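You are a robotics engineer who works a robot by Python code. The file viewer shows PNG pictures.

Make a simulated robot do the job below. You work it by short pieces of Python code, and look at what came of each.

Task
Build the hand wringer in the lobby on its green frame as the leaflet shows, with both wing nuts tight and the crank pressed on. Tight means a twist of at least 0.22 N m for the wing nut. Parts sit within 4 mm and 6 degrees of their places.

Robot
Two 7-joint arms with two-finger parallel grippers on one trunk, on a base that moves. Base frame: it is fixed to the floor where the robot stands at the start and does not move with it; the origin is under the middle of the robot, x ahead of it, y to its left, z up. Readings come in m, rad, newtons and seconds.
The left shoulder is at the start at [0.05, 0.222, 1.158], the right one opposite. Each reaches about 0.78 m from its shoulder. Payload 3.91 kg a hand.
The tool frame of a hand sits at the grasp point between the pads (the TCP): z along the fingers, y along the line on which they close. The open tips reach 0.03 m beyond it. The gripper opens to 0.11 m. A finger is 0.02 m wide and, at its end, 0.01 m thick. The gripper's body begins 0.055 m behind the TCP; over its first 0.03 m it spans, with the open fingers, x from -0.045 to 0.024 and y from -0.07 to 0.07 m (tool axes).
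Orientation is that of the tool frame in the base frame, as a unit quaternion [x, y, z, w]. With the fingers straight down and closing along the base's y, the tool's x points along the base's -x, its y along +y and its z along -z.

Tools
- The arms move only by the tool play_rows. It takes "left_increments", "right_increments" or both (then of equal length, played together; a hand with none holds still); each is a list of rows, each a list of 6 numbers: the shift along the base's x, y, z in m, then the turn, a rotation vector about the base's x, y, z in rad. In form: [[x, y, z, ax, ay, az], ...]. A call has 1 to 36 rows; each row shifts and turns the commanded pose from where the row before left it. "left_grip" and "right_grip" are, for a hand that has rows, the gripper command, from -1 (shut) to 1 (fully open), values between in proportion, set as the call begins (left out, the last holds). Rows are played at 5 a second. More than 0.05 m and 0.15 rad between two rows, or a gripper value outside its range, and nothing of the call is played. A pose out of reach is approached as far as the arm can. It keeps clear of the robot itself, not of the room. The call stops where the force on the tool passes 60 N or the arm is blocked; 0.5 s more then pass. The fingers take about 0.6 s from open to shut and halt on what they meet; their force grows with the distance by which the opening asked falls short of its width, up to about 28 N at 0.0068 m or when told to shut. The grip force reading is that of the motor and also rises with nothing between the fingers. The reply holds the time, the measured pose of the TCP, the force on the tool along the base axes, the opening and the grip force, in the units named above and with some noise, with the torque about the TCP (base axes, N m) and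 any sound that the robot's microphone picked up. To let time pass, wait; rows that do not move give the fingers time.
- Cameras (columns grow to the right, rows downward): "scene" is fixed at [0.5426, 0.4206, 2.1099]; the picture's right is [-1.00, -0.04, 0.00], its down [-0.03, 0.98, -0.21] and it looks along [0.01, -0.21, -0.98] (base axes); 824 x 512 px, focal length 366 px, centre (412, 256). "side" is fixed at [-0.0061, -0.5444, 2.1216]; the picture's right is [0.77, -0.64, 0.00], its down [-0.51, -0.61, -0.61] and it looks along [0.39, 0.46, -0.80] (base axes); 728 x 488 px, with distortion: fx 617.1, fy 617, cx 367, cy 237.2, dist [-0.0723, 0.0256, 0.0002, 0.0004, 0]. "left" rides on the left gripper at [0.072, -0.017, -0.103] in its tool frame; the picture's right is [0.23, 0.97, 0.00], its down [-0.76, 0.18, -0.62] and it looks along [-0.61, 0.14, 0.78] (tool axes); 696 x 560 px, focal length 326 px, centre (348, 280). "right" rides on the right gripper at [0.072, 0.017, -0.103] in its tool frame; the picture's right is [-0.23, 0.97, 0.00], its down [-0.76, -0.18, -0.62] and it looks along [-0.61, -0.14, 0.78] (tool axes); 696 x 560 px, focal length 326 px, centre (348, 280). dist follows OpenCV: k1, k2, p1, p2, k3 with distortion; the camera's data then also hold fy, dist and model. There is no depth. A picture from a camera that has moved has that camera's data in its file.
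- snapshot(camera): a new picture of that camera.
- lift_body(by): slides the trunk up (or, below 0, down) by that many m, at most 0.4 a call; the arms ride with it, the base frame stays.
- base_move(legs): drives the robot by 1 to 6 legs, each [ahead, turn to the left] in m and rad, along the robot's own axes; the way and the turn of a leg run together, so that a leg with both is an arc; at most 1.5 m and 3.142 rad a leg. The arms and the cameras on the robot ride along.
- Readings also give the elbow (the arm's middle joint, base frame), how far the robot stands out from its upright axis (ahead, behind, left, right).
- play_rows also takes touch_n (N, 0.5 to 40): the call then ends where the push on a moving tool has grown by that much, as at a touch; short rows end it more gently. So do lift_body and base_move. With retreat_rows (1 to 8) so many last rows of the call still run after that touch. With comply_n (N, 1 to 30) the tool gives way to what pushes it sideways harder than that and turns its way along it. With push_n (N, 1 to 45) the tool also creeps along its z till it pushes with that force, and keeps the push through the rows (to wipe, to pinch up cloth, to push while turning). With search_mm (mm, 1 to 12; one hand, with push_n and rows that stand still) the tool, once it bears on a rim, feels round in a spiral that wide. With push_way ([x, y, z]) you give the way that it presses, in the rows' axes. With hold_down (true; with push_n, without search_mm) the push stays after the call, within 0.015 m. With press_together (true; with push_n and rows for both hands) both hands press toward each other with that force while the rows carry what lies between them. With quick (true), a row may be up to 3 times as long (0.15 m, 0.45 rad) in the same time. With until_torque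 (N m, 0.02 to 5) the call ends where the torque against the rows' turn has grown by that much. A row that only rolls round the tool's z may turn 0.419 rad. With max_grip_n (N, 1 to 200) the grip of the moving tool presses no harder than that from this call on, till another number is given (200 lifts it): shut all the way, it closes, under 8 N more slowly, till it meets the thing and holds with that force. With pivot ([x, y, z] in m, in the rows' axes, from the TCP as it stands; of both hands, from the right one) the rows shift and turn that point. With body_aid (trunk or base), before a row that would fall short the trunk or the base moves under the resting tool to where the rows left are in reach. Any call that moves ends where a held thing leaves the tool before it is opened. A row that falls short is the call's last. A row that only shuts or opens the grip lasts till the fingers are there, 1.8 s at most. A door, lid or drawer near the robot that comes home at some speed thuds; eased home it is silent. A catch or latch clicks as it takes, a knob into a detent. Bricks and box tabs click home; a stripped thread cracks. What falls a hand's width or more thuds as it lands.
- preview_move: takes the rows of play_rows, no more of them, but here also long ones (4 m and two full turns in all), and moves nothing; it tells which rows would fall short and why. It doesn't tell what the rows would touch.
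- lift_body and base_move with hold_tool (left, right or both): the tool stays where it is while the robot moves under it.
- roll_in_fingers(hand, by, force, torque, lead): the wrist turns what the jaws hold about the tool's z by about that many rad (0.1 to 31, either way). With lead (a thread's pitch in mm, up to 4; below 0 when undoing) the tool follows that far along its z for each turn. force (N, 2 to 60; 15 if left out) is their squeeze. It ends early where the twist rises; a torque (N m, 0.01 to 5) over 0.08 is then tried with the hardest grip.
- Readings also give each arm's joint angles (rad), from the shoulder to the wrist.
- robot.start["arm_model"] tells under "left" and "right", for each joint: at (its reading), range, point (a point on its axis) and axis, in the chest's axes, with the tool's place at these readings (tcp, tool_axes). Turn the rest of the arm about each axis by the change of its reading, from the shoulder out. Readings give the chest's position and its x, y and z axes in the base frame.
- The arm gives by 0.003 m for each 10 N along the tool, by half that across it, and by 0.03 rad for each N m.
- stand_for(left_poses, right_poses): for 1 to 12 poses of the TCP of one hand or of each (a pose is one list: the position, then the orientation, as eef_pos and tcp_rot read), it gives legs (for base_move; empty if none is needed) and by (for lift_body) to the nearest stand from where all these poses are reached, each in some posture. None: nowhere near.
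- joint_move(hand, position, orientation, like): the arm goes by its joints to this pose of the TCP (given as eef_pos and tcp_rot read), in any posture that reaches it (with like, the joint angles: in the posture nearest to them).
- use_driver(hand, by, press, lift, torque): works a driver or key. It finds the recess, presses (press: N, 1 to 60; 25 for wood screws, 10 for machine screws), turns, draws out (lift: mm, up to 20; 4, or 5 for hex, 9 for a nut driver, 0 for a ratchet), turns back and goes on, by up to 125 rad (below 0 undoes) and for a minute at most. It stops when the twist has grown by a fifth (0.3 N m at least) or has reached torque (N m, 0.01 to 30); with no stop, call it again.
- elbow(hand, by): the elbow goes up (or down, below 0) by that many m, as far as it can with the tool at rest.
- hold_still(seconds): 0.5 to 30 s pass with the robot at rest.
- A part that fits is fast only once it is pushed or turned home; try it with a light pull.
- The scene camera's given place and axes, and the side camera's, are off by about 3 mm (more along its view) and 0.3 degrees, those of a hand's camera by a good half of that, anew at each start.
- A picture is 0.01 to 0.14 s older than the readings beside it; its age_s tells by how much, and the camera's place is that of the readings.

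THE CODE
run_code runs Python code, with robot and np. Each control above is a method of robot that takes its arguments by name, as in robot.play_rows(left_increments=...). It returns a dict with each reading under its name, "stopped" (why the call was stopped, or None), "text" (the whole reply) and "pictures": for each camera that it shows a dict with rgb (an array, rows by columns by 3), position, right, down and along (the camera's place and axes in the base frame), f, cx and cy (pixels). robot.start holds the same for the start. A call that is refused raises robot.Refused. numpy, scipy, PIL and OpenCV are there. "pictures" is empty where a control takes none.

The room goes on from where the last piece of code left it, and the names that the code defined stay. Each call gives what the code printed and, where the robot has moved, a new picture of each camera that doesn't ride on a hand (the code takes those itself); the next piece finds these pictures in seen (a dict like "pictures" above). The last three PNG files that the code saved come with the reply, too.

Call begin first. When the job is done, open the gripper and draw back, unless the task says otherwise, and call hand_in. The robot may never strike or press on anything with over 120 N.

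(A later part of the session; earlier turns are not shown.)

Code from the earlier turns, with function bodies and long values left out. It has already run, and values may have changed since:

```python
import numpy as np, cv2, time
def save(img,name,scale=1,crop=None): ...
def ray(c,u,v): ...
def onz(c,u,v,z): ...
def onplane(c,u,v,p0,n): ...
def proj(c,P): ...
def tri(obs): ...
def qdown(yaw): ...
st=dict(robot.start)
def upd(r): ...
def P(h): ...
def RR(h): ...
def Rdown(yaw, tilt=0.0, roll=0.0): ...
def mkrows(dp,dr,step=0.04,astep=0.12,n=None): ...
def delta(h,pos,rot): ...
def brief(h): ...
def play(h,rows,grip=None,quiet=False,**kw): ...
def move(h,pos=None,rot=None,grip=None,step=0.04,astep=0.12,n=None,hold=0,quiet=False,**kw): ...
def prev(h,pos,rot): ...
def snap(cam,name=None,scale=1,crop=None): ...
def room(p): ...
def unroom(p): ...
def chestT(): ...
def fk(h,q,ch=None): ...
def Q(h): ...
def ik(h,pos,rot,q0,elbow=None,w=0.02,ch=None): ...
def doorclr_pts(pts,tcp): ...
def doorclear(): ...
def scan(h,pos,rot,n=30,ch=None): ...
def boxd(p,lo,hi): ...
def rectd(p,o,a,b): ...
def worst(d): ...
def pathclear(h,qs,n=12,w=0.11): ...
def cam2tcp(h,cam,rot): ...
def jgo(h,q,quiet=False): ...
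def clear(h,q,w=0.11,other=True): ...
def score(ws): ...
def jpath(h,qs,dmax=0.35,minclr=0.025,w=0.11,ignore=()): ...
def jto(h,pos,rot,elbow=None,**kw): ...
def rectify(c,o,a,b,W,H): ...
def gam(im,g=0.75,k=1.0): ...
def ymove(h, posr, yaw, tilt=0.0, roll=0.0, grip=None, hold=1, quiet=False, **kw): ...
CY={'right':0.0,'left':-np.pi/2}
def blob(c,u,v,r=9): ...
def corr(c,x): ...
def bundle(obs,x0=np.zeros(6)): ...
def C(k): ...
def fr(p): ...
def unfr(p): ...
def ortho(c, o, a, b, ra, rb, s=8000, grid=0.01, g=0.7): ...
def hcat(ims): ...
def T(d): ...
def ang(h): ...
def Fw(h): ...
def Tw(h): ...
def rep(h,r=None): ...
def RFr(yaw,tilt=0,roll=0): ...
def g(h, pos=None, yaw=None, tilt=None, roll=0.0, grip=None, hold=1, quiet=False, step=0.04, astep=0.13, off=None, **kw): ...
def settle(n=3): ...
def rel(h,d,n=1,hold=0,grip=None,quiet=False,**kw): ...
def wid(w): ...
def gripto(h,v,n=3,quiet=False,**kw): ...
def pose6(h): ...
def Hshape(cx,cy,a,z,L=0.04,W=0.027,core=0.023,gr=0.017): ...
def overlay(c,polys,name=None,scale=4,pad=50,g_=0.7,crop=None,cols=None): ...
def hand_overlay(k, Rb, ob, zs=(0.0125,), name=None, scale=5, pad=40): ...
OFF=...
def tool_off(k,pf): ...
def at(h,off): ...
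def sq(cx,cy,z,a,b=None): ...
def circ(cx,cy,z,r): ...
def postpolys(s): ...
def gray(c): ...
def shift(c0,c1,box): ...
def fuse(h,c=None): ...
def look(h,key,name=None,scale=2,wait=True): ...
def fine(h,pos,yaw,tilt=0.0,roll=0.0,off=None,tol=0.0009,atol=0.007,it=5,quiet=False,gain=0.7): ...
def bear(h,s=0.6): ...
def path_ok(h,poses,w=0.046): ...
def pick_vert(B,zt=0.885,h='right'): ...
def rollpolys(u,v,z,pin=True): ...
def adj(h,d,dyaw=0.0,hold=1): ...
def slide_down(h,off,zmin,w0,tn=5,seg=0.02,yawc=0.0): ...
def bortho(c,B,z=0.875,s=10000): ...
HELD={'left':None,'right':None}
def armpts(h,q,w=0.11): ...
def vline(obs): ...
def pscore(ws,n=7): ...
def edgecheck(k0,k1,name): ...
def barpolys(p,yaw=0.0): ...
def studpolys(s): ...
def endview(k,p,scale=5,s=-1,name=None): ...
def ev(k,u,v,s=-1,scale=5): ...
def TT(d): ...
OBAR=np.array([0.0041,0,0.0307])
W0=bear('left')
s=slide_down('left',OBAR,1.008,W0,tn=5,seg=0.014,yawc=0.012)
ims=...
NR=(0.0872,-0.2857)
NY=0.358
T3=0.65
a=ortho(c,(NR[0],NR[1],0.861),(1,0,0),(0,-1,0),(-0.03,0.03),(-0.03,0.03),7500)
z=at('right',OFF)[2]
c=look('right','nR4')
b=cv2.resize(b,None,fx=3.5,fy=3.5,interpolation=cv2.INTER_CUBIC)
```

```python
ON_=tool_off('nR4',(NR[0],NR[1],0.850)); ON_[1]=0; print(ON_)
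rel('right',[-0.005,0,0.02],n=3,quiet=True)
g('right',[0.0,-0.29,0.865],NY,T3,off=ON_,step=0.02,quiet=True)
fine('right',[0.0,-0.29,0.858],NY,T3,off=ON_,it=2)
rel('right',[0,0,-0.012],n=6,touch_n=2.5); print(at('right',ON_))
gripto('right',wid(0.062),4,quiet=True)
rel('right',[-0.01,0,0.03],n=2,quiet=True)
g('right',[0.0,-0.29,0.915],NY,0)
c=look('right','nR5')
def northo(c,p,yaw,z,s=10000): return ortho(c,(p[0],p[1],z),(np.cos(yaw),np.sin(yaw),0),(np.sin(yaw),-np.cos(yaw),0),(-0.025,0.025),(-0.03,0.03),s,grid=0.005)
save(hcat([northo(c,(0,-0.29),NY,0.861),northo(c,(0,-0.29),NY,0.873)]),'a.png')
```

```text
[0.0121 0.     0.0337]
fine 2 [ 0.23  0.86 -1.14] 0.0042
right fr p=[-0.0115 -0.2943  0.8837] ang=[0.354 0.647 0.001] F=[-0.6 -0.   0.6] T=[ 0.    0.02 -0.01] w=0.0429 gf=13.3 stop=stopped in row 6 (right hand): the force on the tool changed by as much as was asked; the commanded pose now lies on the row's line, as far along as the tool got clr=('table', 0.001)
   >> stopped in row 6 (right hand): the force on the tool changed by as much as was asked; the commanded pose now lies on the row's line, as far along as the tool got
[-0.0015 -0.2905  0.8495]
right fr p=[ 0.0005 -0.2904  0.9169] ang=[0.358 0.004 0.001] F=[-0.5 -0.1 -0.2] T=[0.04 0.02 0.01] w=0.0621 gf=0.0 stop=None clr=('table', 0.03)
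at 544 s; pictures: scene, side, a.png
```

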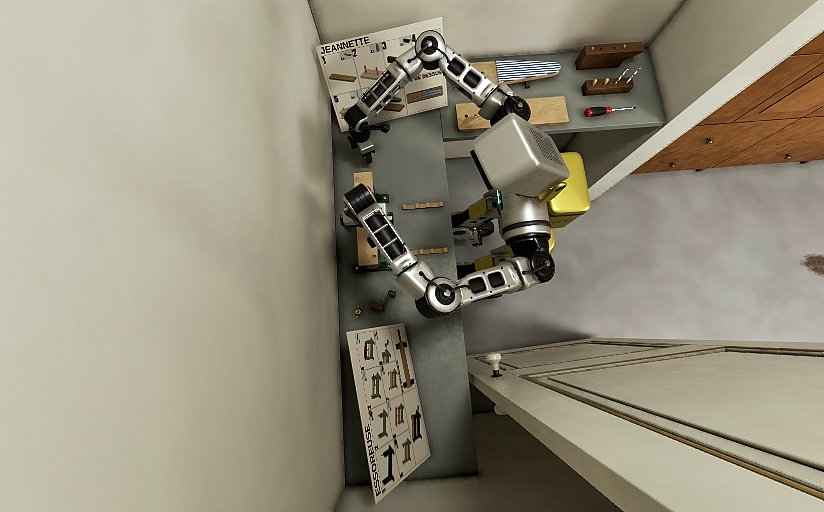

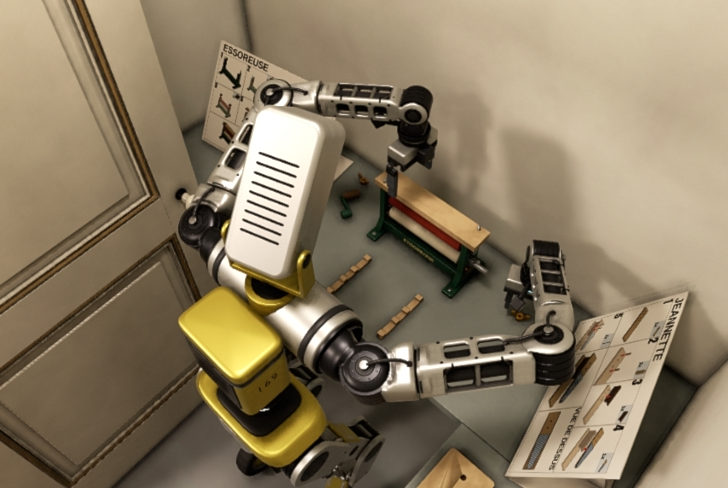

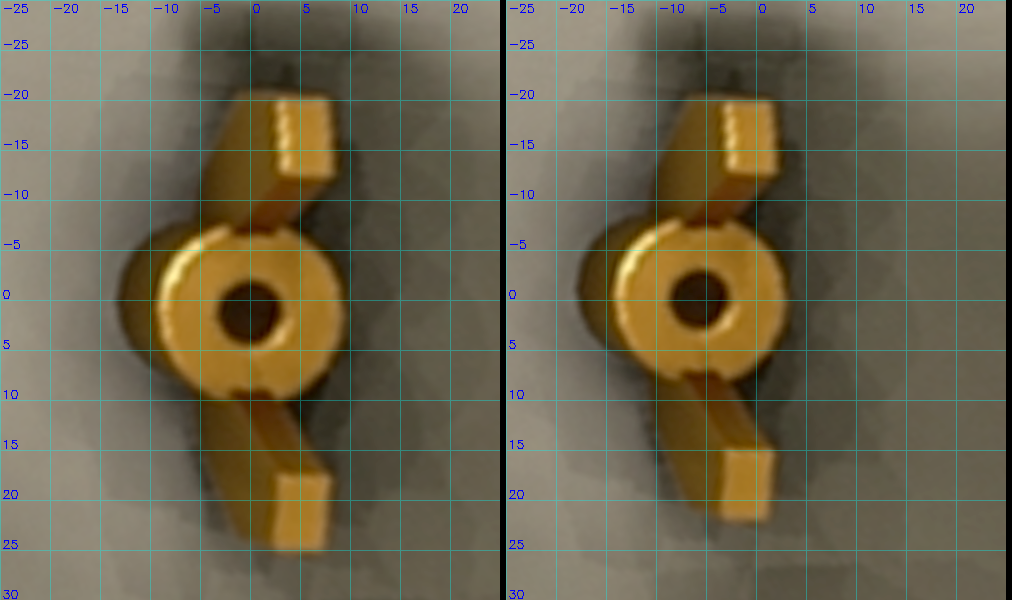

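```python
def hole(c,pf,r=9,th=0.5):
    u,v=proj(c,unfr(pf)); x0,y0=int(u)-r,int(v)-r
    gch=c['rgb'][y0:y0+2*r+1,x0:x0+2*r+1,0].astype(np.float32)
    up=cv2.resize(gch,None,fx=8,fy=8,interpolation=cv2.INTER_CUBIC)
    lo=np.percentile(up,3); hi=np.percentile(up,70)
    n,lab,stats,cen=cv2.connectedComponentsWithStats((up<lo+th*(hi-lo)).astype(np.uint8))
    k=1+np.argmin([np.hypot(*(cen[i]-8*(r+.5)))+(1e3 if stats[i,4]<500 else 0) for i in range(1,n)])
    uv=(cen[k]+.5)/8+[x0,y0]
    return fr(onz(c,uv[0],uv[1],pf[2])),stats[k,4]/64
def to_tool(k,pf): return tool_off(k,pf)
N0=np.array([0.0003,-0.2911,0.861])
g('right',[N0[0],N0[1],0.895],NY,0,step=0.01,quiet=True,touch_n=4)
rel('right',[0,0,0.887-fr(P('right'))[2]],n=3,hold=1,touch_n=4,quiet=True)
for i in range(4):
    c=look('right','nR6'); pf,ar=hole(c,N0,11); o=tool_off('nR6',pf); print(pf,ar,o)
    if abs(o[0])<0.0005 and abs(o[1])<0.001: break
    d=c['R'].apply([o[0]*0.8,o[1]*0.8,0]); play('right',[list(map(float,np.r_[d[:2],0,0,0,0]))]+[[0.0]*6]*2,None,True)
gripto('right',-1,6,max_grip_n=200)
c=look('right','nR7'); pf,ar=hole(c,N0,11); o=tool_off('nR7',pf); print(pf,ar,o)
ON_=o+[0,0,0.011]
a=northo(c,pf,NY,0.861)
rel('right',[0,0,0.04],n=3,hold=1)
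c=look('right','nR8'); p=at('right',o); pf,ar=hole(c,p,11); print(tool_off('nR8',pf))
save(hcat([a,northo(c,p,NY,p[2])]),'a.png')
```

```text
[ 0.0009 -0.2905  0.861 ] 141.9375 [-0.0004 -0.0009  0.0263]
right fr p=[ 0.0013 -0.2904  0.8874] ang=[0.358 0.    0.002] F=[-0.5  0.4 -0.4] T=[-0.03 -0.02 -0.02] w=0.0425 gf=28.0 stop=None clr=('table', 0.002)
[ 0.0017 -0.2914  0.861 ] 140.8125 [-0.0003 -0.0008  0.0262]
right fr p=[ 0.0008 -0.2907  0.9289] ang=[0.358 0.    0.002] F=[ 0.8  0.4 -0.1] T=[-0.01 -0.02  0.01] w=0.0425 gf=28.0 stop=None clr=('table', 0.042)
[-0.0003 -0.0008  0.0262]
at 550 s; pictures: scene, side, a.png
```

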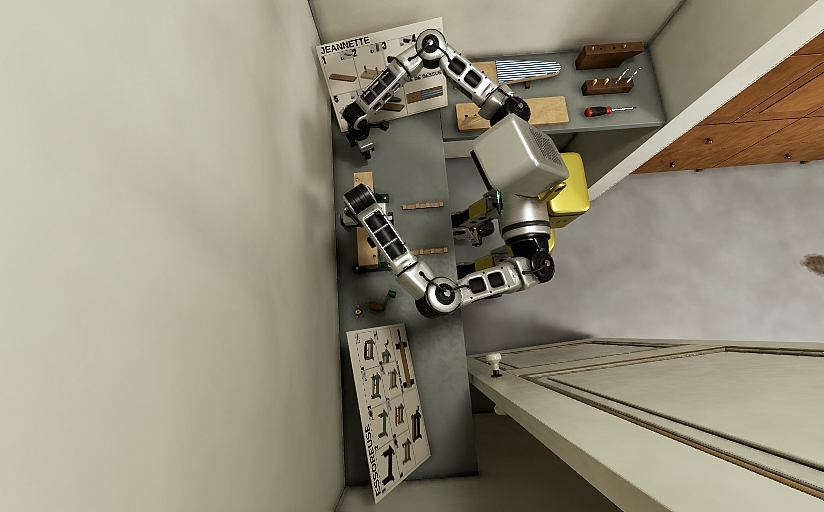

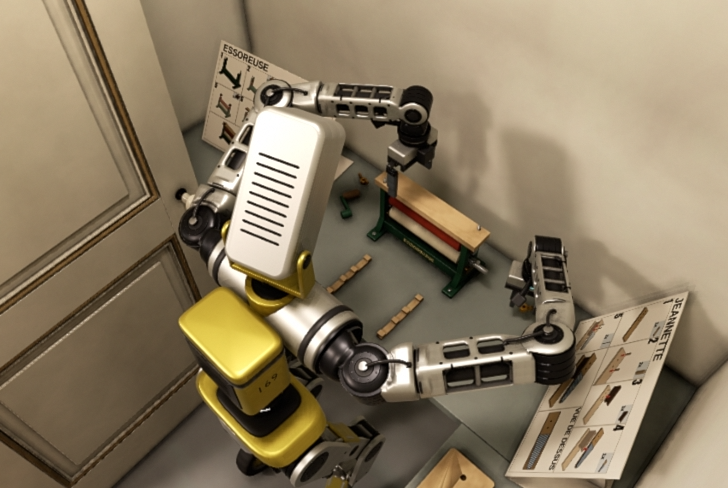

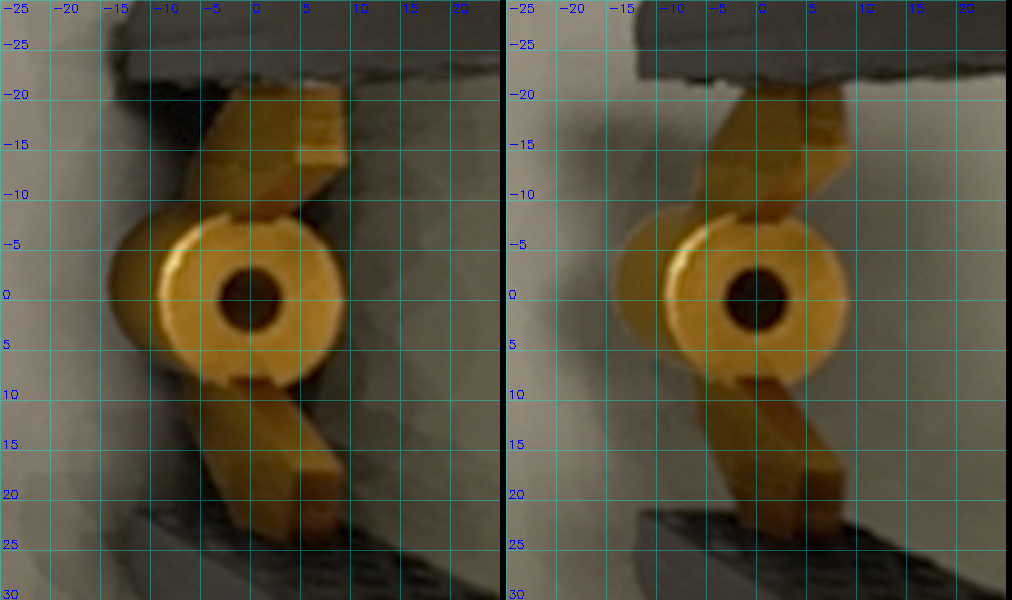

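```python
g('left',[-0.02,0.13,1.13],0,0)
SR=np.array([0.0205,-0.125,1.043])
ON_=np.array([-0.0003,-0.0003,0.0372])
g('right',[0.0,-0.25,1.07],1.0,0,off=ON_,quiet=True)
g('right',[SR[0],SR[1],1.075],np.pi/2,0,off=ON_)
fine('right',[SR[0],SR[1],1.066],np.pi/2,off=ON_,it=3,atol=0.005)
c=look('right','sR0'); p=at('right',ON_); print(p,Q('right'))
a=northo(c,SR,0,1.043); b=northo(c,SR,0,1.030); d=northo(c,SR,0,p[2]+0.011)
save(hcat([a,b,d]),'a.png')
```

```text
left fr p=[-0.02    0.1298  1.1287] ang=[ 0.006 -0.002 -0.004] F=[ 0.1  0.3 -0.1] T=[ 0.03 -0.    0.04] w=0.1095 gf=0.1 stop=None clr=('frame', 0.068)
right fr p=[ 0.0223 -0.1243  1.1104] ang=[ 1.569 -0.001  0.001] F=[ 0.5 -0.3 -0.9] T=[ 0.01 -0.    0.01] w=0.0425 gf=28.1 stop=None clr=('wall', 0.028)
fine 3 [-1.02 -0.76  0.25] 0.0039
[ 0.0214 -0.1241  1.0658] [ 2.005  0.375 -1.829  1.237  1.979 -1.625 -0.763]
at 559 s; pictures: scene, side, a.png
```

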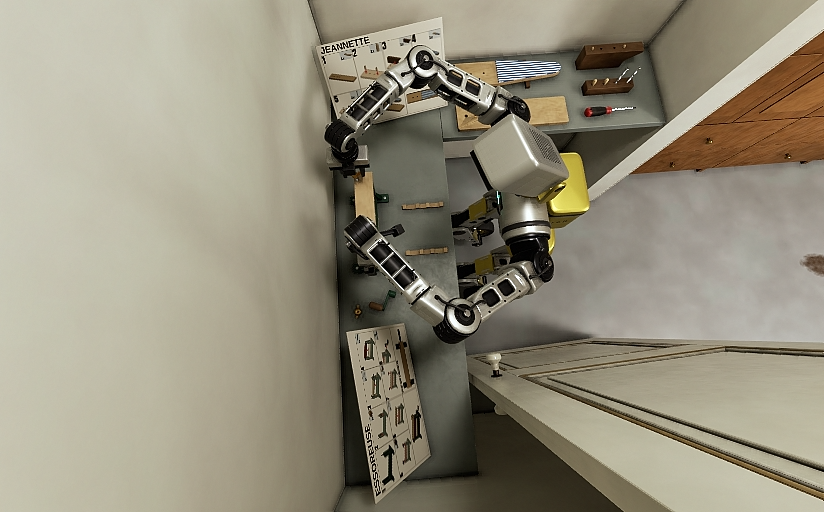

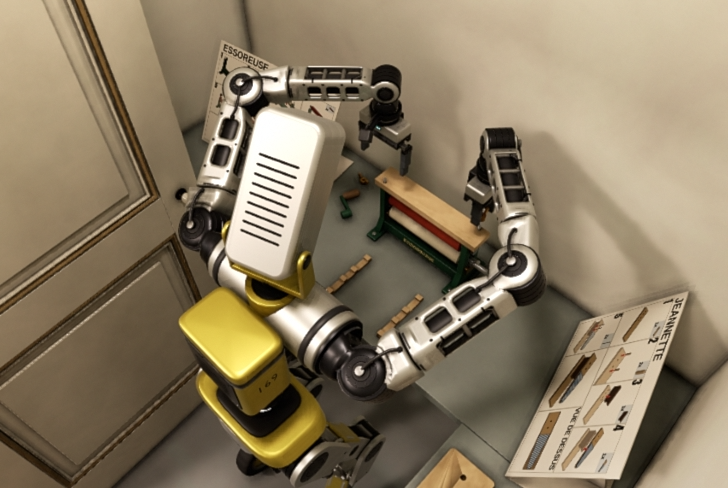

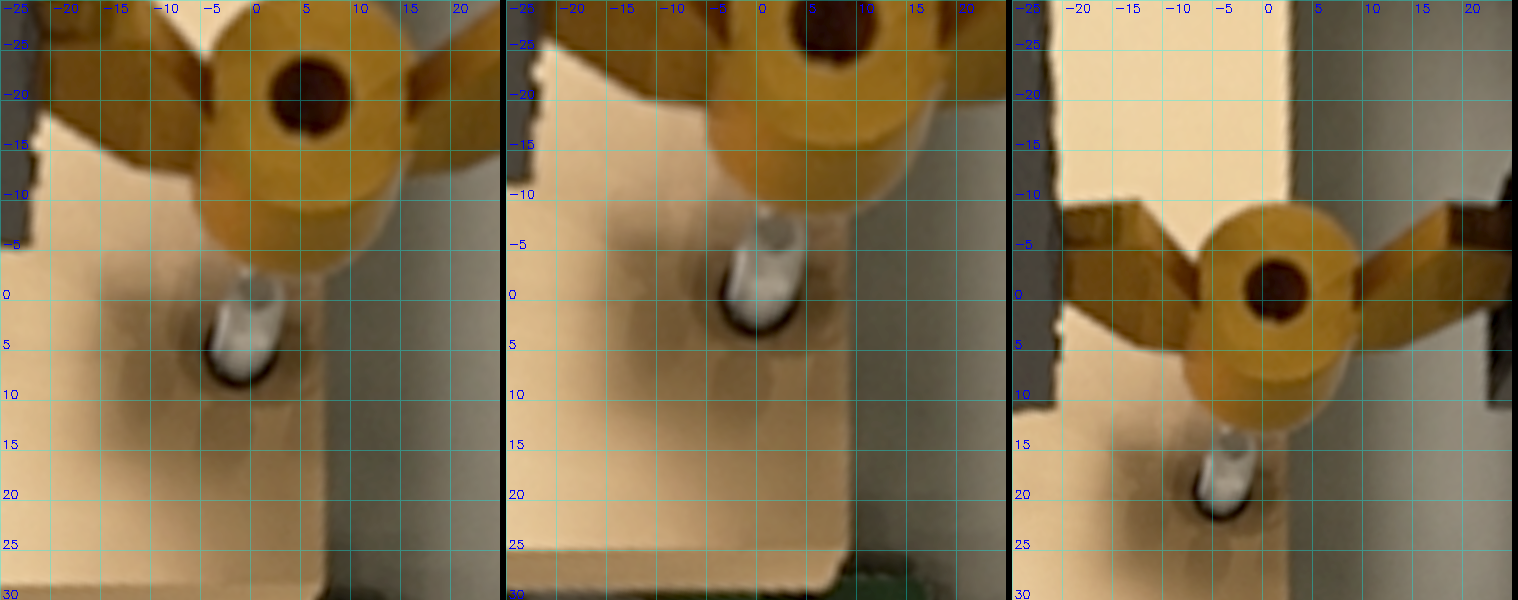

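```python
rel('right',[-0.0005,0,-0.015],n=5,hold=2,quiet=True)
c=look('right','sR1'); p=at('right',ON_); print(p)
a=northo(c,SR,0,1.030)
W0=bear('right',1); print(W0)
rel('right',[0,0,-0.018],n=12,touch_n=2.5)
c=look('right','sR2'); p=at('right',ON_); print(p,bear('right',1)-W0,Tw('right'))
save(hcat([a,northo(c,SR,0,p[2]+0.011)]),'a.png')
```

```text
[ 0.0209 -0.1256  1.0507]
[-0.0719 -0.0116 -0.36  ]
right fr p=[ 0.0196 -0.1254  1.0729] ang=[1.576 0.003 0.003] F=[ 1.2  2.3 -0.5] T=[ 0.05 -0.02 -0.06] w=0.0425 gf=27.7 stop=stopped in row 12 (right hand): the force on the tool changed by as much as was asked; the commanded pose now lies on the row's line, as far along as the tool got clr=('frame', 0.012)
   >> stopped in row 12 (right hand): the force on the tool changed by as much as was asked; the commanded pose now lies on the row's line, as far along as the tool got
[ 0.0199 -0.1248  1.036 ] [0.3677 2.1617 0.63  ] [0.0806 0.0005 0.03  ]
at 566 s; pictures: scene, side, a.png
```

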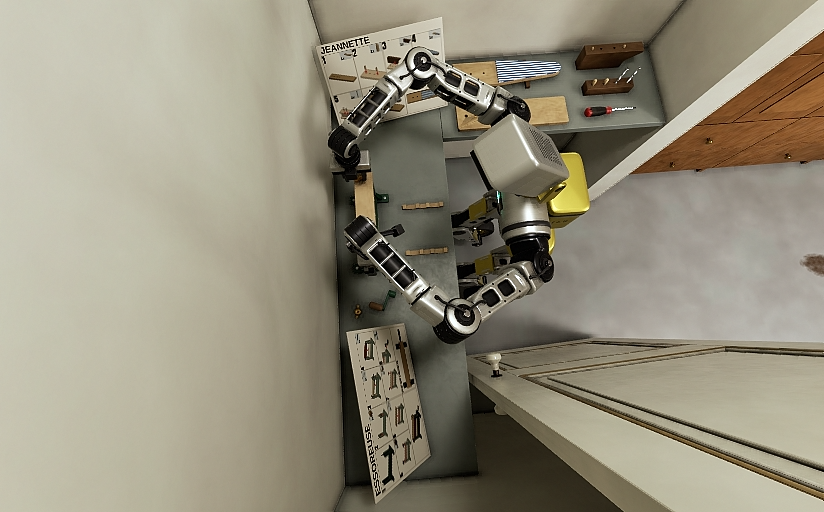

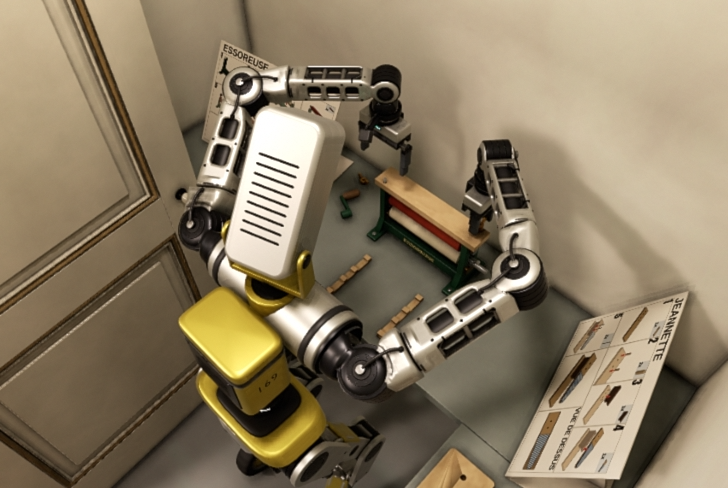

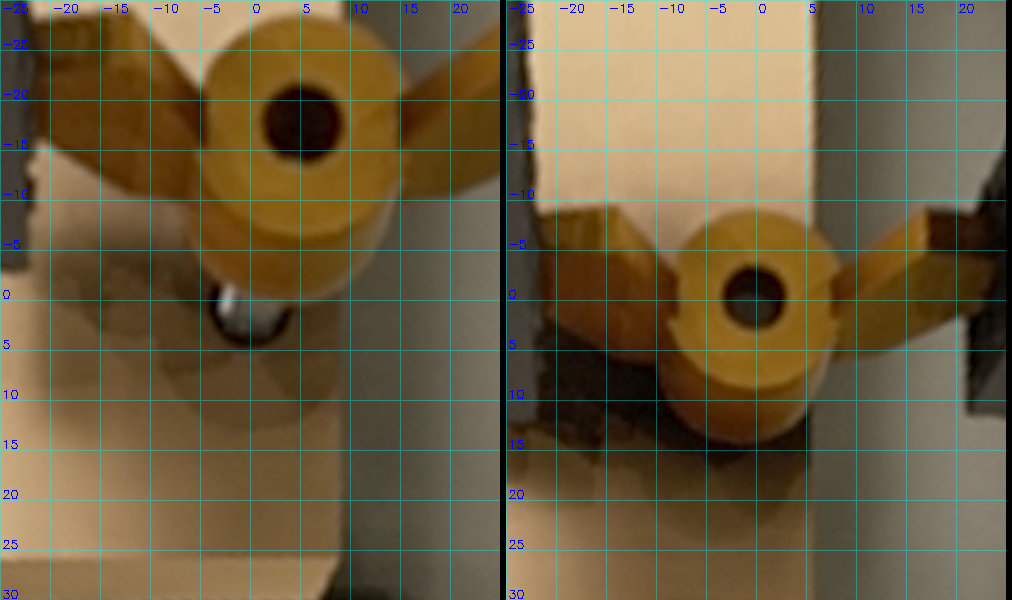

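```python
adj('right',[0,0.0004,0],0,2); print(bear('right',1)-W0,at('right',ON_))
r=rel('right',[0,0,-0.005],n=5,touch_n=4)
c=look('right','sR3'); p=at('right',ON_); print(p,bear('right',1)-W0,Tw('right'))
```

```text
[0.6192 2.4138 0.52  ] [ 0.0199 -0.125   1.0357]
right fr p=[ 0.0196 -0.1252  1.0729] ang=[ 1.576 -0.007  0.002] F=[0.8 0.7 0.5] T=[ 0.01 -0.05  0.03] w=0.0425 gf=28.0 stop=stopped in row 4 (right hand): the force on the tool changed by as much as was asked; the commanded pose now lies on the row's line, as far along as the tool got clr=('frame', 0.011)
   >> stopped in row 4 (right hand): the force on the tool changed by as much as was asked; the commanded pose now lies on the row's line, as far along as the tool got
[ 0.0203 -0.1249  1.0356] [-0.1801 -0.1599  0.61  ] [0.021  0.0076 0.    ]
at 571 s; pictures: scene, side
```

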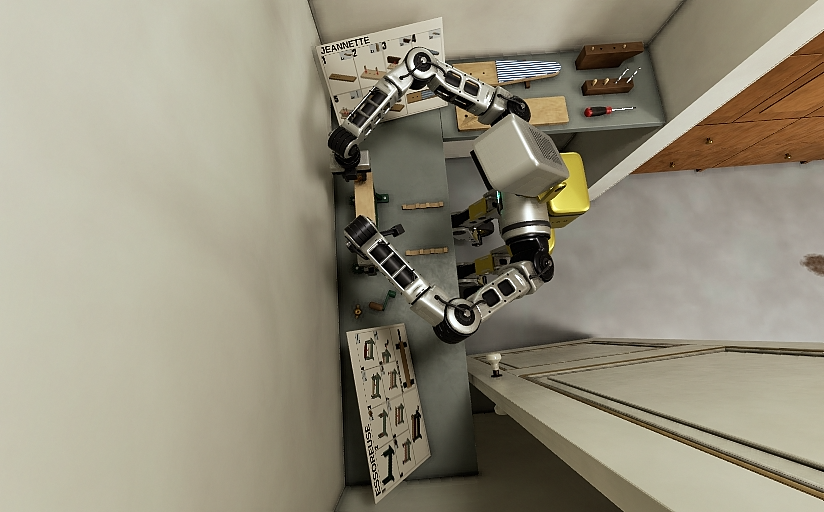

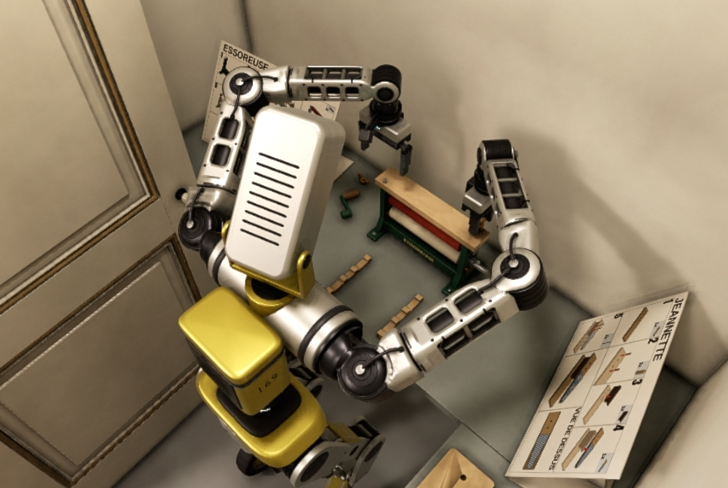

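```python
def turn(h,dyaw,step=0.2,dz=0.0,hold=0,**kw):
    n=int(np.ceil(abs(dyaw)/step)); y0=ang(h)[0]
    r=play(h,[[0,0,float(dz/n),0,0,float(dyaw/n)]]*n+[[0.0]*6]*hold,None,True,**kw)
    CY[h]=y0+(dyaw if not r['stopped'] else dyaw/2); CY[h]=ang(h)[0]
    return r
def extra(r): return ' | '.join(ln for ln in r['text'].split('\n') if not ln.startswith(('left_','right_','t:','trunk travel','robot x','stands out','chest ','left joints','right joints')))
for i in range(4):
    r=turn('right',-np.pi/4,push_n=3,until_torque=0.15)
    F=bear('right')-W0; print(np.round(ang('right'),3),at('right',ON_),np.round(F,1),np.round(Tw('right'),2),st['right_gripper_width'],extra(r))
    if r['stopped']: break
c=look('right','sR4'); p=at('right',ON_); print(p,Q('right'))
save(northo(c,SR,0,p[2]+0.011),'a.png')
```

```text
[ 0.784 -0.006  0.001] [ 0.0196 -0.1252  1.0355] [-2.7 -0.2  2.6] [0.01 0.01 0.04] 0.0425 
[ 0.004 -0.008  0.002] [ 0.0192 -0.125   1.0354] [-1.6  2.1  2.1] [0.   0.03 0.03] 0.0425 
[-0.786 -0.006  0.004] [ 0.0196 -0.1243  1.0341] [-1.6  2.3  2.5] [0.01 0.09 0.05] 0.0425 
[-1.569 -0.004  0.002] [ 0.0197 -0.1241  1.0339] [0.4 2.  2.4] [ 0.05 -0.04  0.  ] 0.0425 
[ 0.0193 -0.1239  1.0337] [ 2.058  0.365 -2.018  1.299  2.082 -1.461  2.365]
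at 579 s; pictures: scene, side, a.png
```

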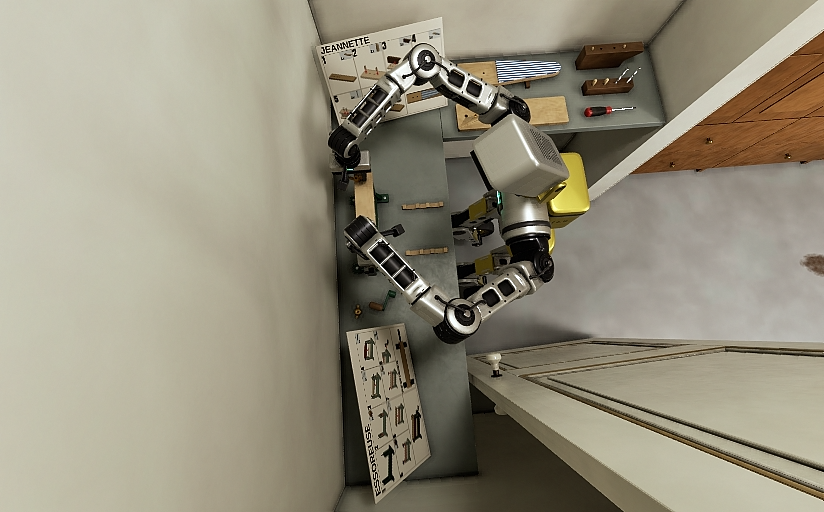

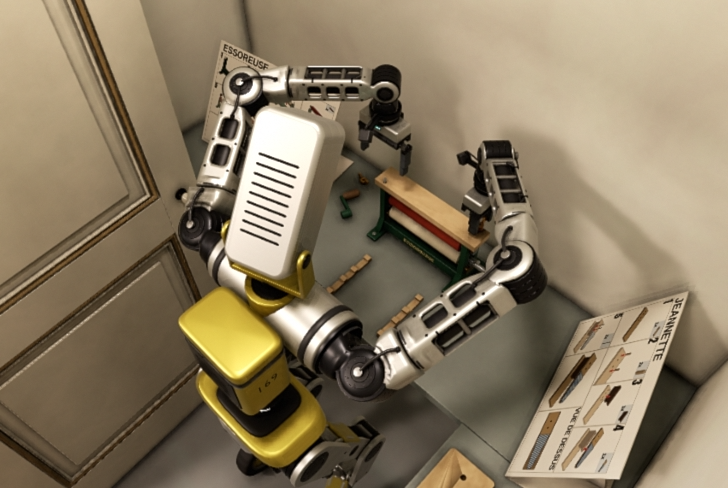

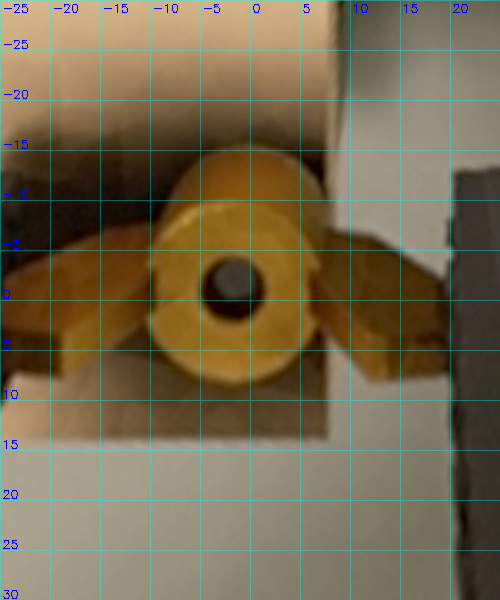

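```python
NZ={'right':1.0352}; STK={'right':1}
def stroke(h,S,y0,dy=-np.pi,push=3,tq=0.12,pitch=0.001,step=0.25):
    gripto(h,wid(0.058),3,quiet=True)
    turn(h,y0-ang(h)[0],0.4,hold=1)
    fine(h,[S[0],S[1],NZ[h]+0.0372],y0,it=2,quiet=True,tol=0.0008,atol=0.012)
    gripto(h,-1,4,quiet=True)
    w=st[h+'_gripper_width']; F=bear(h)
    if abs(w-0.0425)>0.002: print('odd width',w); return 'width'
    if np.abs(F[:2]).max()>2.0: adj(h,np.r_[np.clip(F[:2]*0.00015,-0.001,0.001),0],0,1)
    kw=dict(until_torque=tq)
    if push: kw['push_n']=push
    r=turn(h,dy,step,dz=0 if push else pitch*dy/(2*np.pi),**kw)
    F2=bear(h); done=y0-ang(h)[0]; NZ[h]-=pitch*done/(2*np.pi); STK[h]+=done/np.pi
    print(round(STK[h],2),'w',w,'F0',np.round(F,1),'F',np.round(F2,1),'T',np.round(Tw(h),2),fr(P(h)),extra(r))
    return r['stopped']
for i in range(3):
    s=stroke('right',SR,np.pi/2)
    if s: break
r=rel('right',[0,0,0.004],n=4,touch_n=4); print(bear('right'))
c=look('right','sR5'); p=at('right',ON_); print(p)
save(northo(c,SR,0,p[2]+0.011),'a.png')
```

```text
2.0 w 0.0425 F0 [ 0.  -0.3  0. ] F [0.9 3.7 1.6] T [ 0.1  -0.01  0.04] [ 0.0188 -0.1236  1.071 ] 
3.0 w 0.0426 F0 [ 0.5 -0.   2.7] F [0.3 0.1 2.8] T [-0.02  0.01  0.08] [ 0.0189 -0.1241  1.071 ] 
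4.0 w 0.0426 F0 [-2.7  0.1 -0.1] F [-2.9 -2.5  3.9] T [-0.02  0.05  0.02] [ 0.0196 -0.1247  1.0704] 
right fr p=[ 0.0195 -0.1246  1.0704] ang=[-1.567  0.004  0.004] F=[-0.8 -2.8 -0.5] T=[-0.04 -0.05  0.  ] w=0.0426 gf=28.4 stop=stopped in row 4 (right hand): the force on the tool changed by as much as was asked; the commanded pose now lies on the row's line, as far along as the tool got clr=('frame', 0.008)
   >> stopped in row 4 (right hand): the force on the tool changed by as much as was asked; the commanded pose now lies on the row's line, as far along as the tool got
[-0.4775 -2.6622 -0.15  ]
[ 0.0197 -0.1249  1.0336]
at 610 s; pictures: scene, side, a.png
```

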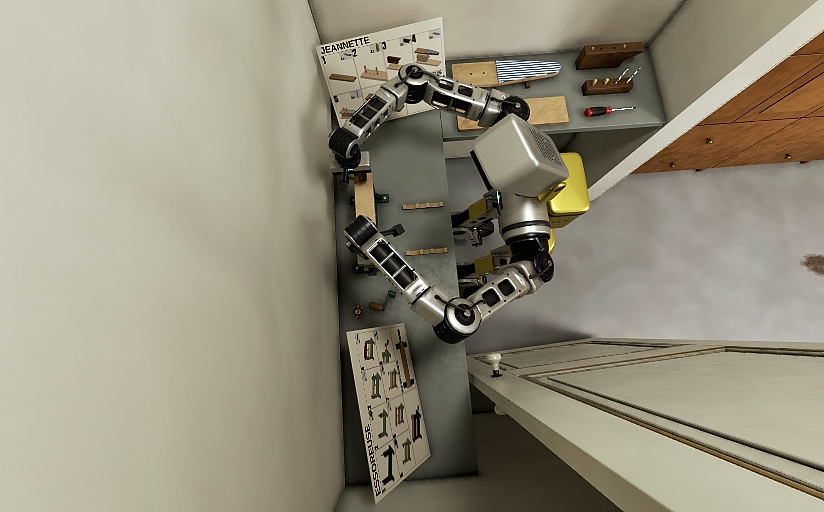

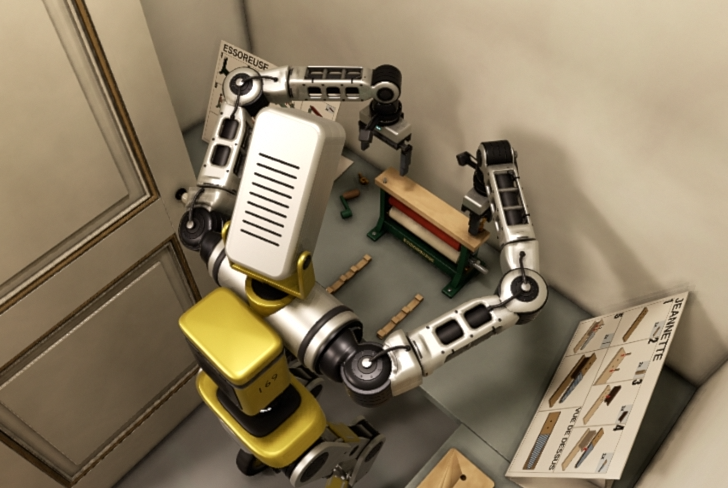

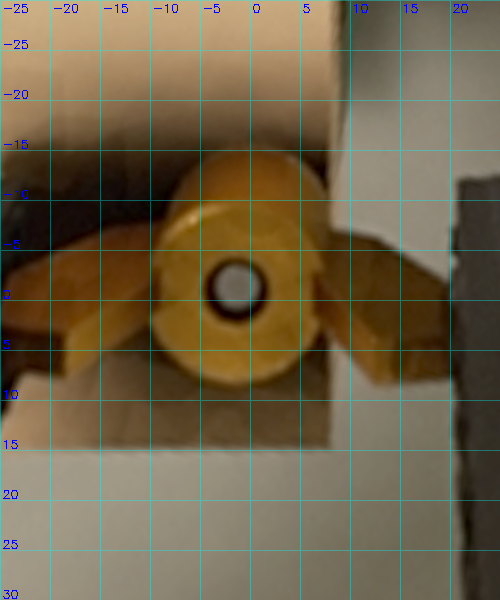

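```python
print(Q('right'))
gripto('right',-1,1,quiet=True,max_grip_n=10)
def stroke(h,S,y0,dy=-np.pi,push=0,tq=0.12,pitch=0.001,step=0.25):
    gripto(h,wid(0.058),3,quiet=True)
    turn(h,y0-ang(h)[0],0.4,hold=1)
    fine(h,[S[0],S[1],NZ[h]+0.0372],y0,it=2,quiet=True,tol=0.0008,atol=0.012)
    gripto(h,-1,6,quiet=True)
    w=st[h+'_gripper_width']; F=bear(h)
    if abs(w-0.0428)>0.002: print('odd width',w); return 'width'
    if np.abs(F[:2]).max()>2.0: adj(h,np.r_[np.clip(F[:2]*0.00015,-0.001,0.001),0],0,1)
    kw=dict(until_torque=tq)
    if push: kw['push_n']=push
    y0=ang(h)[0]; n=int(np.ceil(abs(dy)/step/36))
    for j in range(n):
        r=turn(h,dy/n,step,dz=0 if push else pitch*dy/n/(2*np.pi),**kw)
        if r['stopped'] or Tw(h)[2]>0.15: break
    F2=bear(h); done=y0-ang(h)[0]; NZ[h]-=pitch*done/(2*np.pi); STK[h]+=done/np.pi
    print(round(STK[h],2),'w',w,st[h+'_gripper_force'],'F0',np.round(F,1),'F',np.round(F2,1),'T',np.round(Tw(h),2),fr(P(h)),np.round(Q(h)[:3],2),extra(r))
    return r['stopped'] or Tw(h)[2]>0.15
for i in range(9):
    s=stroke('right',SR,np.pi/2,step=0.2 if i<3 else 0.05)
    if s: break
c=look('right','sR6'); p=at('right',ON_); print(p,ang('right'))
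save(northo(c,SR,0,p[2]+0.011),'a.png')
```

```text
[ 1.7    0.414 -1.421  1.3    1.627 -1.796  2.463]
5.0 w 0.043 8.8 F0 [ 0.   0.4 -0.2] F [-4.  -2.   0.2] T [-0.05  0.07 -0.01] [ 0.0198 -0.1248  1.0695] [ 1.7   0.41 -1.42] 
6.0 w 0.0432 8.1 F0 [-2.9  0.  -0.2] F [-0.3  2.5  0.1] T [0.07 0.   0.03] [ 0.0204 -0.1245  1.0692] [ 1.74  0.41 -1.46] 
7.0 w 0.043 8.6 F0 [-0.  -0.3 -0.2] F [ 0.2  3.4 -0.4] T [ 0.08 -0.05  0.  ] [ 0.0201 -0.1249  1.0676] [ 1.73  0.42 -1.44] 
8.0 w 0.0433 8.1 F0 [ 0.3 -0.1  0.1] F [-0.   2.7  0.2] T [0.04 0.02 0.04] [ 0.0201 -0.1258  1.0689] [ 1.72  0.42 -1.45] 
8.27 w 0.043 1.7 F0 [-0.   0.2  0. ] F [ 4.4  0.3 -0.1] T [-0.01 -0.09 -0.07] [ 0.0226 -0.1255  1.0686] [ 1.68  0.4  -1.39] stopped in row 19 (right hand): the held thing left the tool; the commanded pose is now the measured one
[ 0.0226 -0.124   1.032 ] [ 0.7358 -0.0041  0.0056]
at 679 s; pictures: scene, side, a.png
```

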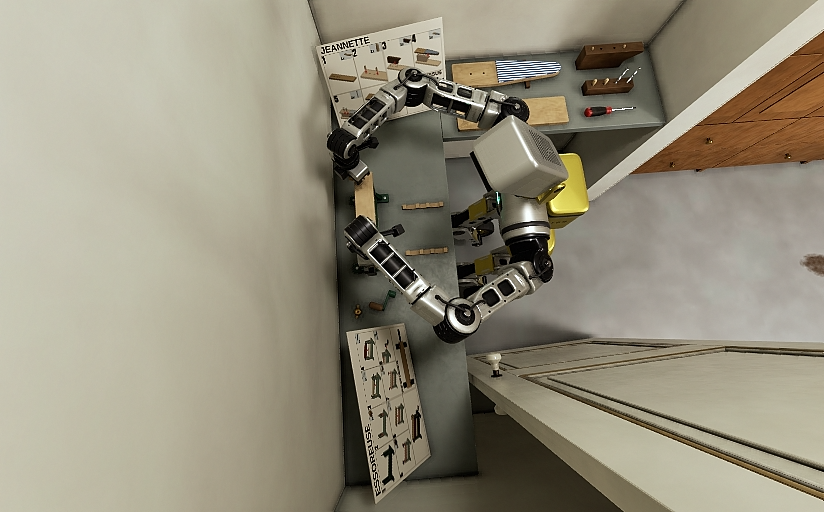

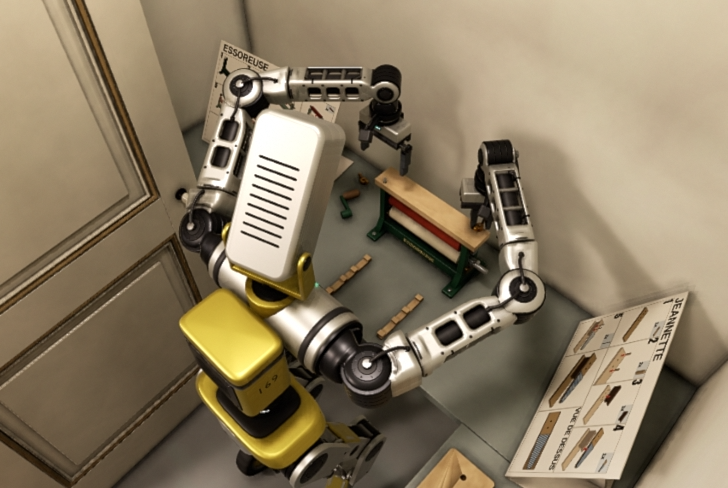

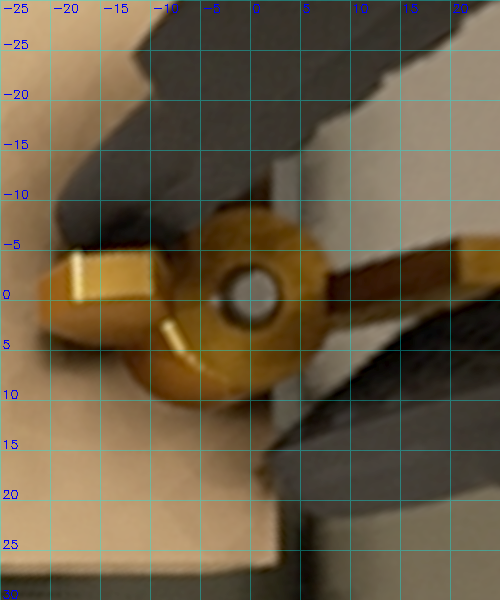

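```python
gripto('right',wid(0.058),4,max_grip_n=200)
g('right',[SR[0],SR[1],1.069],0.0,0,astep=0.14)
c=look('right','sR7'); print(fr(c['tcp']))
a=northo(c,SR,0,1.043); b=northo(c,SR,0,1.054)
g('right',[SR[0]-0.02,SR[1],1.11],0.0,0.2,quiet=True)
g('right',[SR[0]-0.06,SR[1]-0.02,1.075],0.3,0.85,grip=wid(0.08))
c=look('right','sR8')
d=ortho(c,(SR[0],SR[1],0),(np.sin(0.3),-np.cos(0.3),0),(0,0,-1),(-0.025,0.025),(-1.07,-1.01),10000,grid=0.005)
save(hcat([a,b,d]),'a.png')
```

```text
right fr p=[ 0.0221 -0.1239  1.0695] ang=[ 0.731 -0.005  0.004] F=[-0.8 -1.1 -0.1] T=[ 0.01 -0.05 -0.01] w=0.0577 gf=0.1 stop=None clr=('frame', 0.007)
right fr p=[ 0.0201 -0.1254  1.0691] ang=[-0.002  0.002  0.002] F=[-0.  -0.4 -0.9] T=[-0.   -0.03 -0.01] w=0.0577 gf=0.0 stop=None clr=('frame', 0.006)
[ 0.0198 -0.126   1.0691]
right fr p=[-0.0415 -0.1448  1.0743] ang=[0.297 0.849 0.   ] F=[-0.4  0.2  1. ] T=[-0.03  0.02 -0.02] w=0.0801 gf=0.0 stop=None clr=('frame', 0.019)
at 685 s; pictures: scene, side, a.png
```

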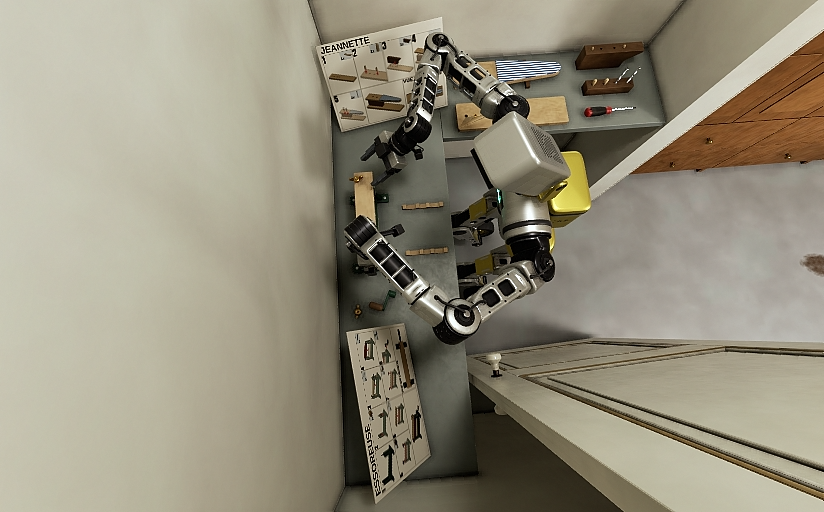

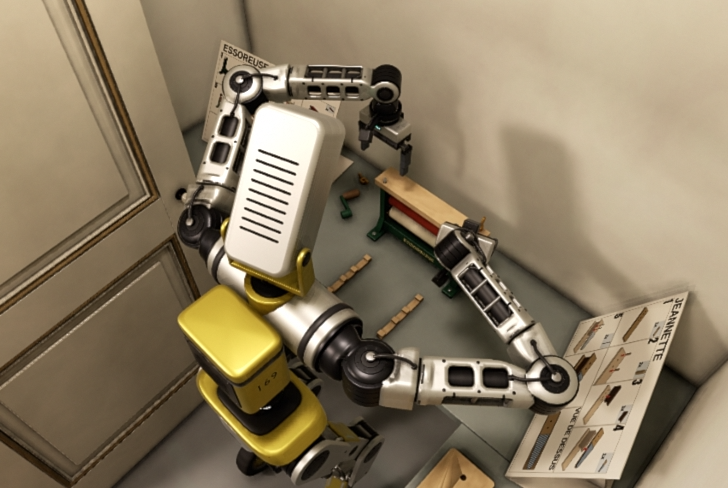

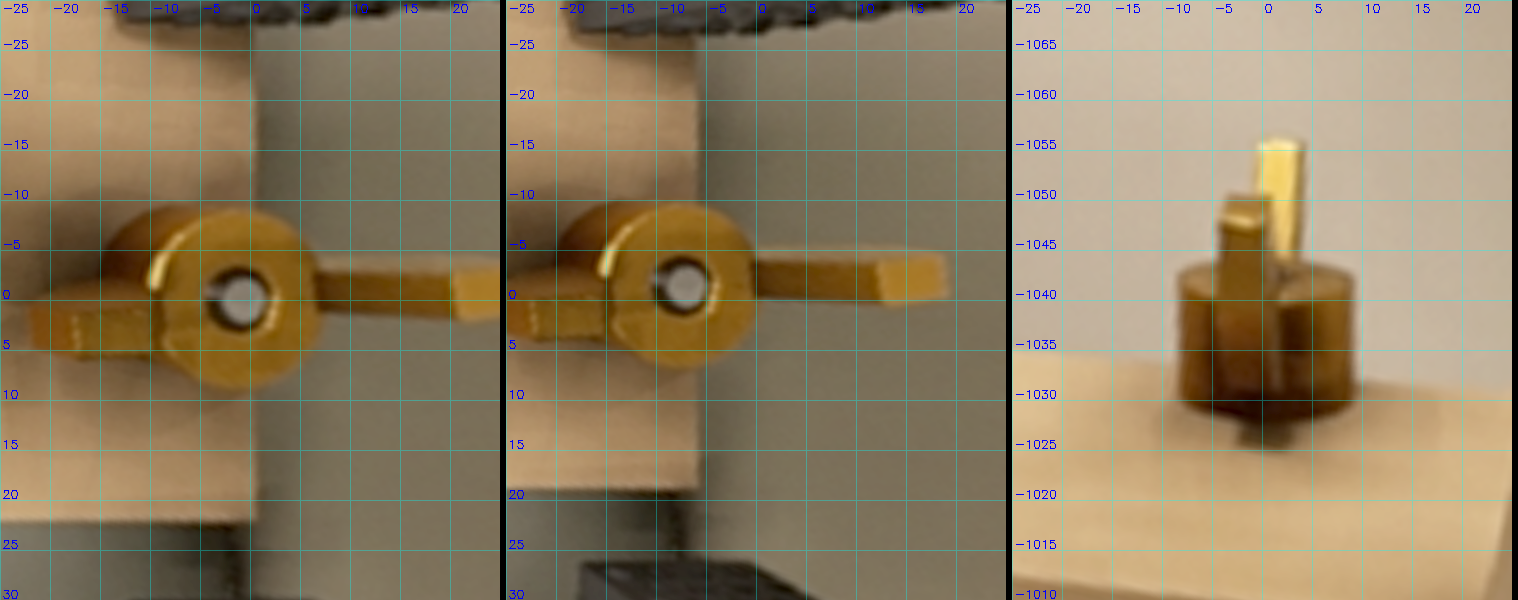

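```python
g('right',[SR[0]-0.03,SR[1],1.11],0.2,0.3,quiet=True)
g('right',[SR[0],SR[1],1.10],0.14,0,grip=wid(0.04),quiet=True)
g('right',[SR[0],SR[1],1.075],0.14,0,quiet=True,step=0.01)
fine('right',[SR[0]-0.0003,SR[1],1.070],0.14,it=3)
rel('right',[0,0,1.063-fr(P('right'))[2]],n=4,hold=1,touch_n=4,quiet=True)
gripto('right',-1,5)
def torq(h,n=4):
    t=[]
    for i in range(n): upd(robot.hold_still(seconds=0.5)); t.append(Tw(h))
    return np.mean(t,0)
print(bear('right'),torq('right'),fr(P('right')))
for i in range(8):
    r=turn('right',-0.2,0.02,until_torque=0.2); t=torq('right',2)
    print(np.round(ang('right'),3),np.round(bear('right'),1),np.round(t,2),st['right_gripper_width'],extra(r))
    if r['stopped'] or t[2]>0.2: break
c=look('right','sR9'); save(northo(c,SR,0,1.042),'a.png')
```

```text
fine 2 [ 0.45 -0.09 -0.91] 0.0008
right fr p=[ 0.0184 -0.1253  1.0622] ang=[0.142 0.    0.002] F=[-1.2  0.9  0.3] T=[0.03 0.06 0.01] w=0.0170 gf=28.2 stop=None clr=('frame', 0.001)
[-0.4047  1.0854 -0.32  ] [ 0.0372 -0.0044  0.02  ] [ 0.0184 -0.1253  1.0622]
[-0.058  0.002  0.002] [0.5 0.1 2.6] [-0.    0.02  0.04] 0.017 
[-0.252  0.006  0.002] [3.4 2.9 2.8] [-0.01 -0.03  0.08] 0.017 
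[-0.454  0.005  0.005] [1. 3. 2.] [ 0.04 -0.03  0.08] 0.0169 
[-0.663  0.002  0.001] [1.5 4.5 0.4] [0.02 0.   0.01] 0.0162 
[-0.857  0.004 -0.   ] [ 0.9  2.7 -0.3] [ 0.02 -0.02  0.08] 0.0161 
[-1.061  0.003  0.004] [ 3.3  3.  -0.1] [ 0.05 -0.05  0.09] 0.0161 
[-1.254 -0.003  0.001] [3.7 2.5 0.2] [ 0.09 -0.04  0.06] 0.0162 
[-1.461 -0.002  0.003] [ 4.2  3.1 -0.3] [0.04 0.02 0.12] 0.0159
at 732 s; pictures: scene, side, a.png
```

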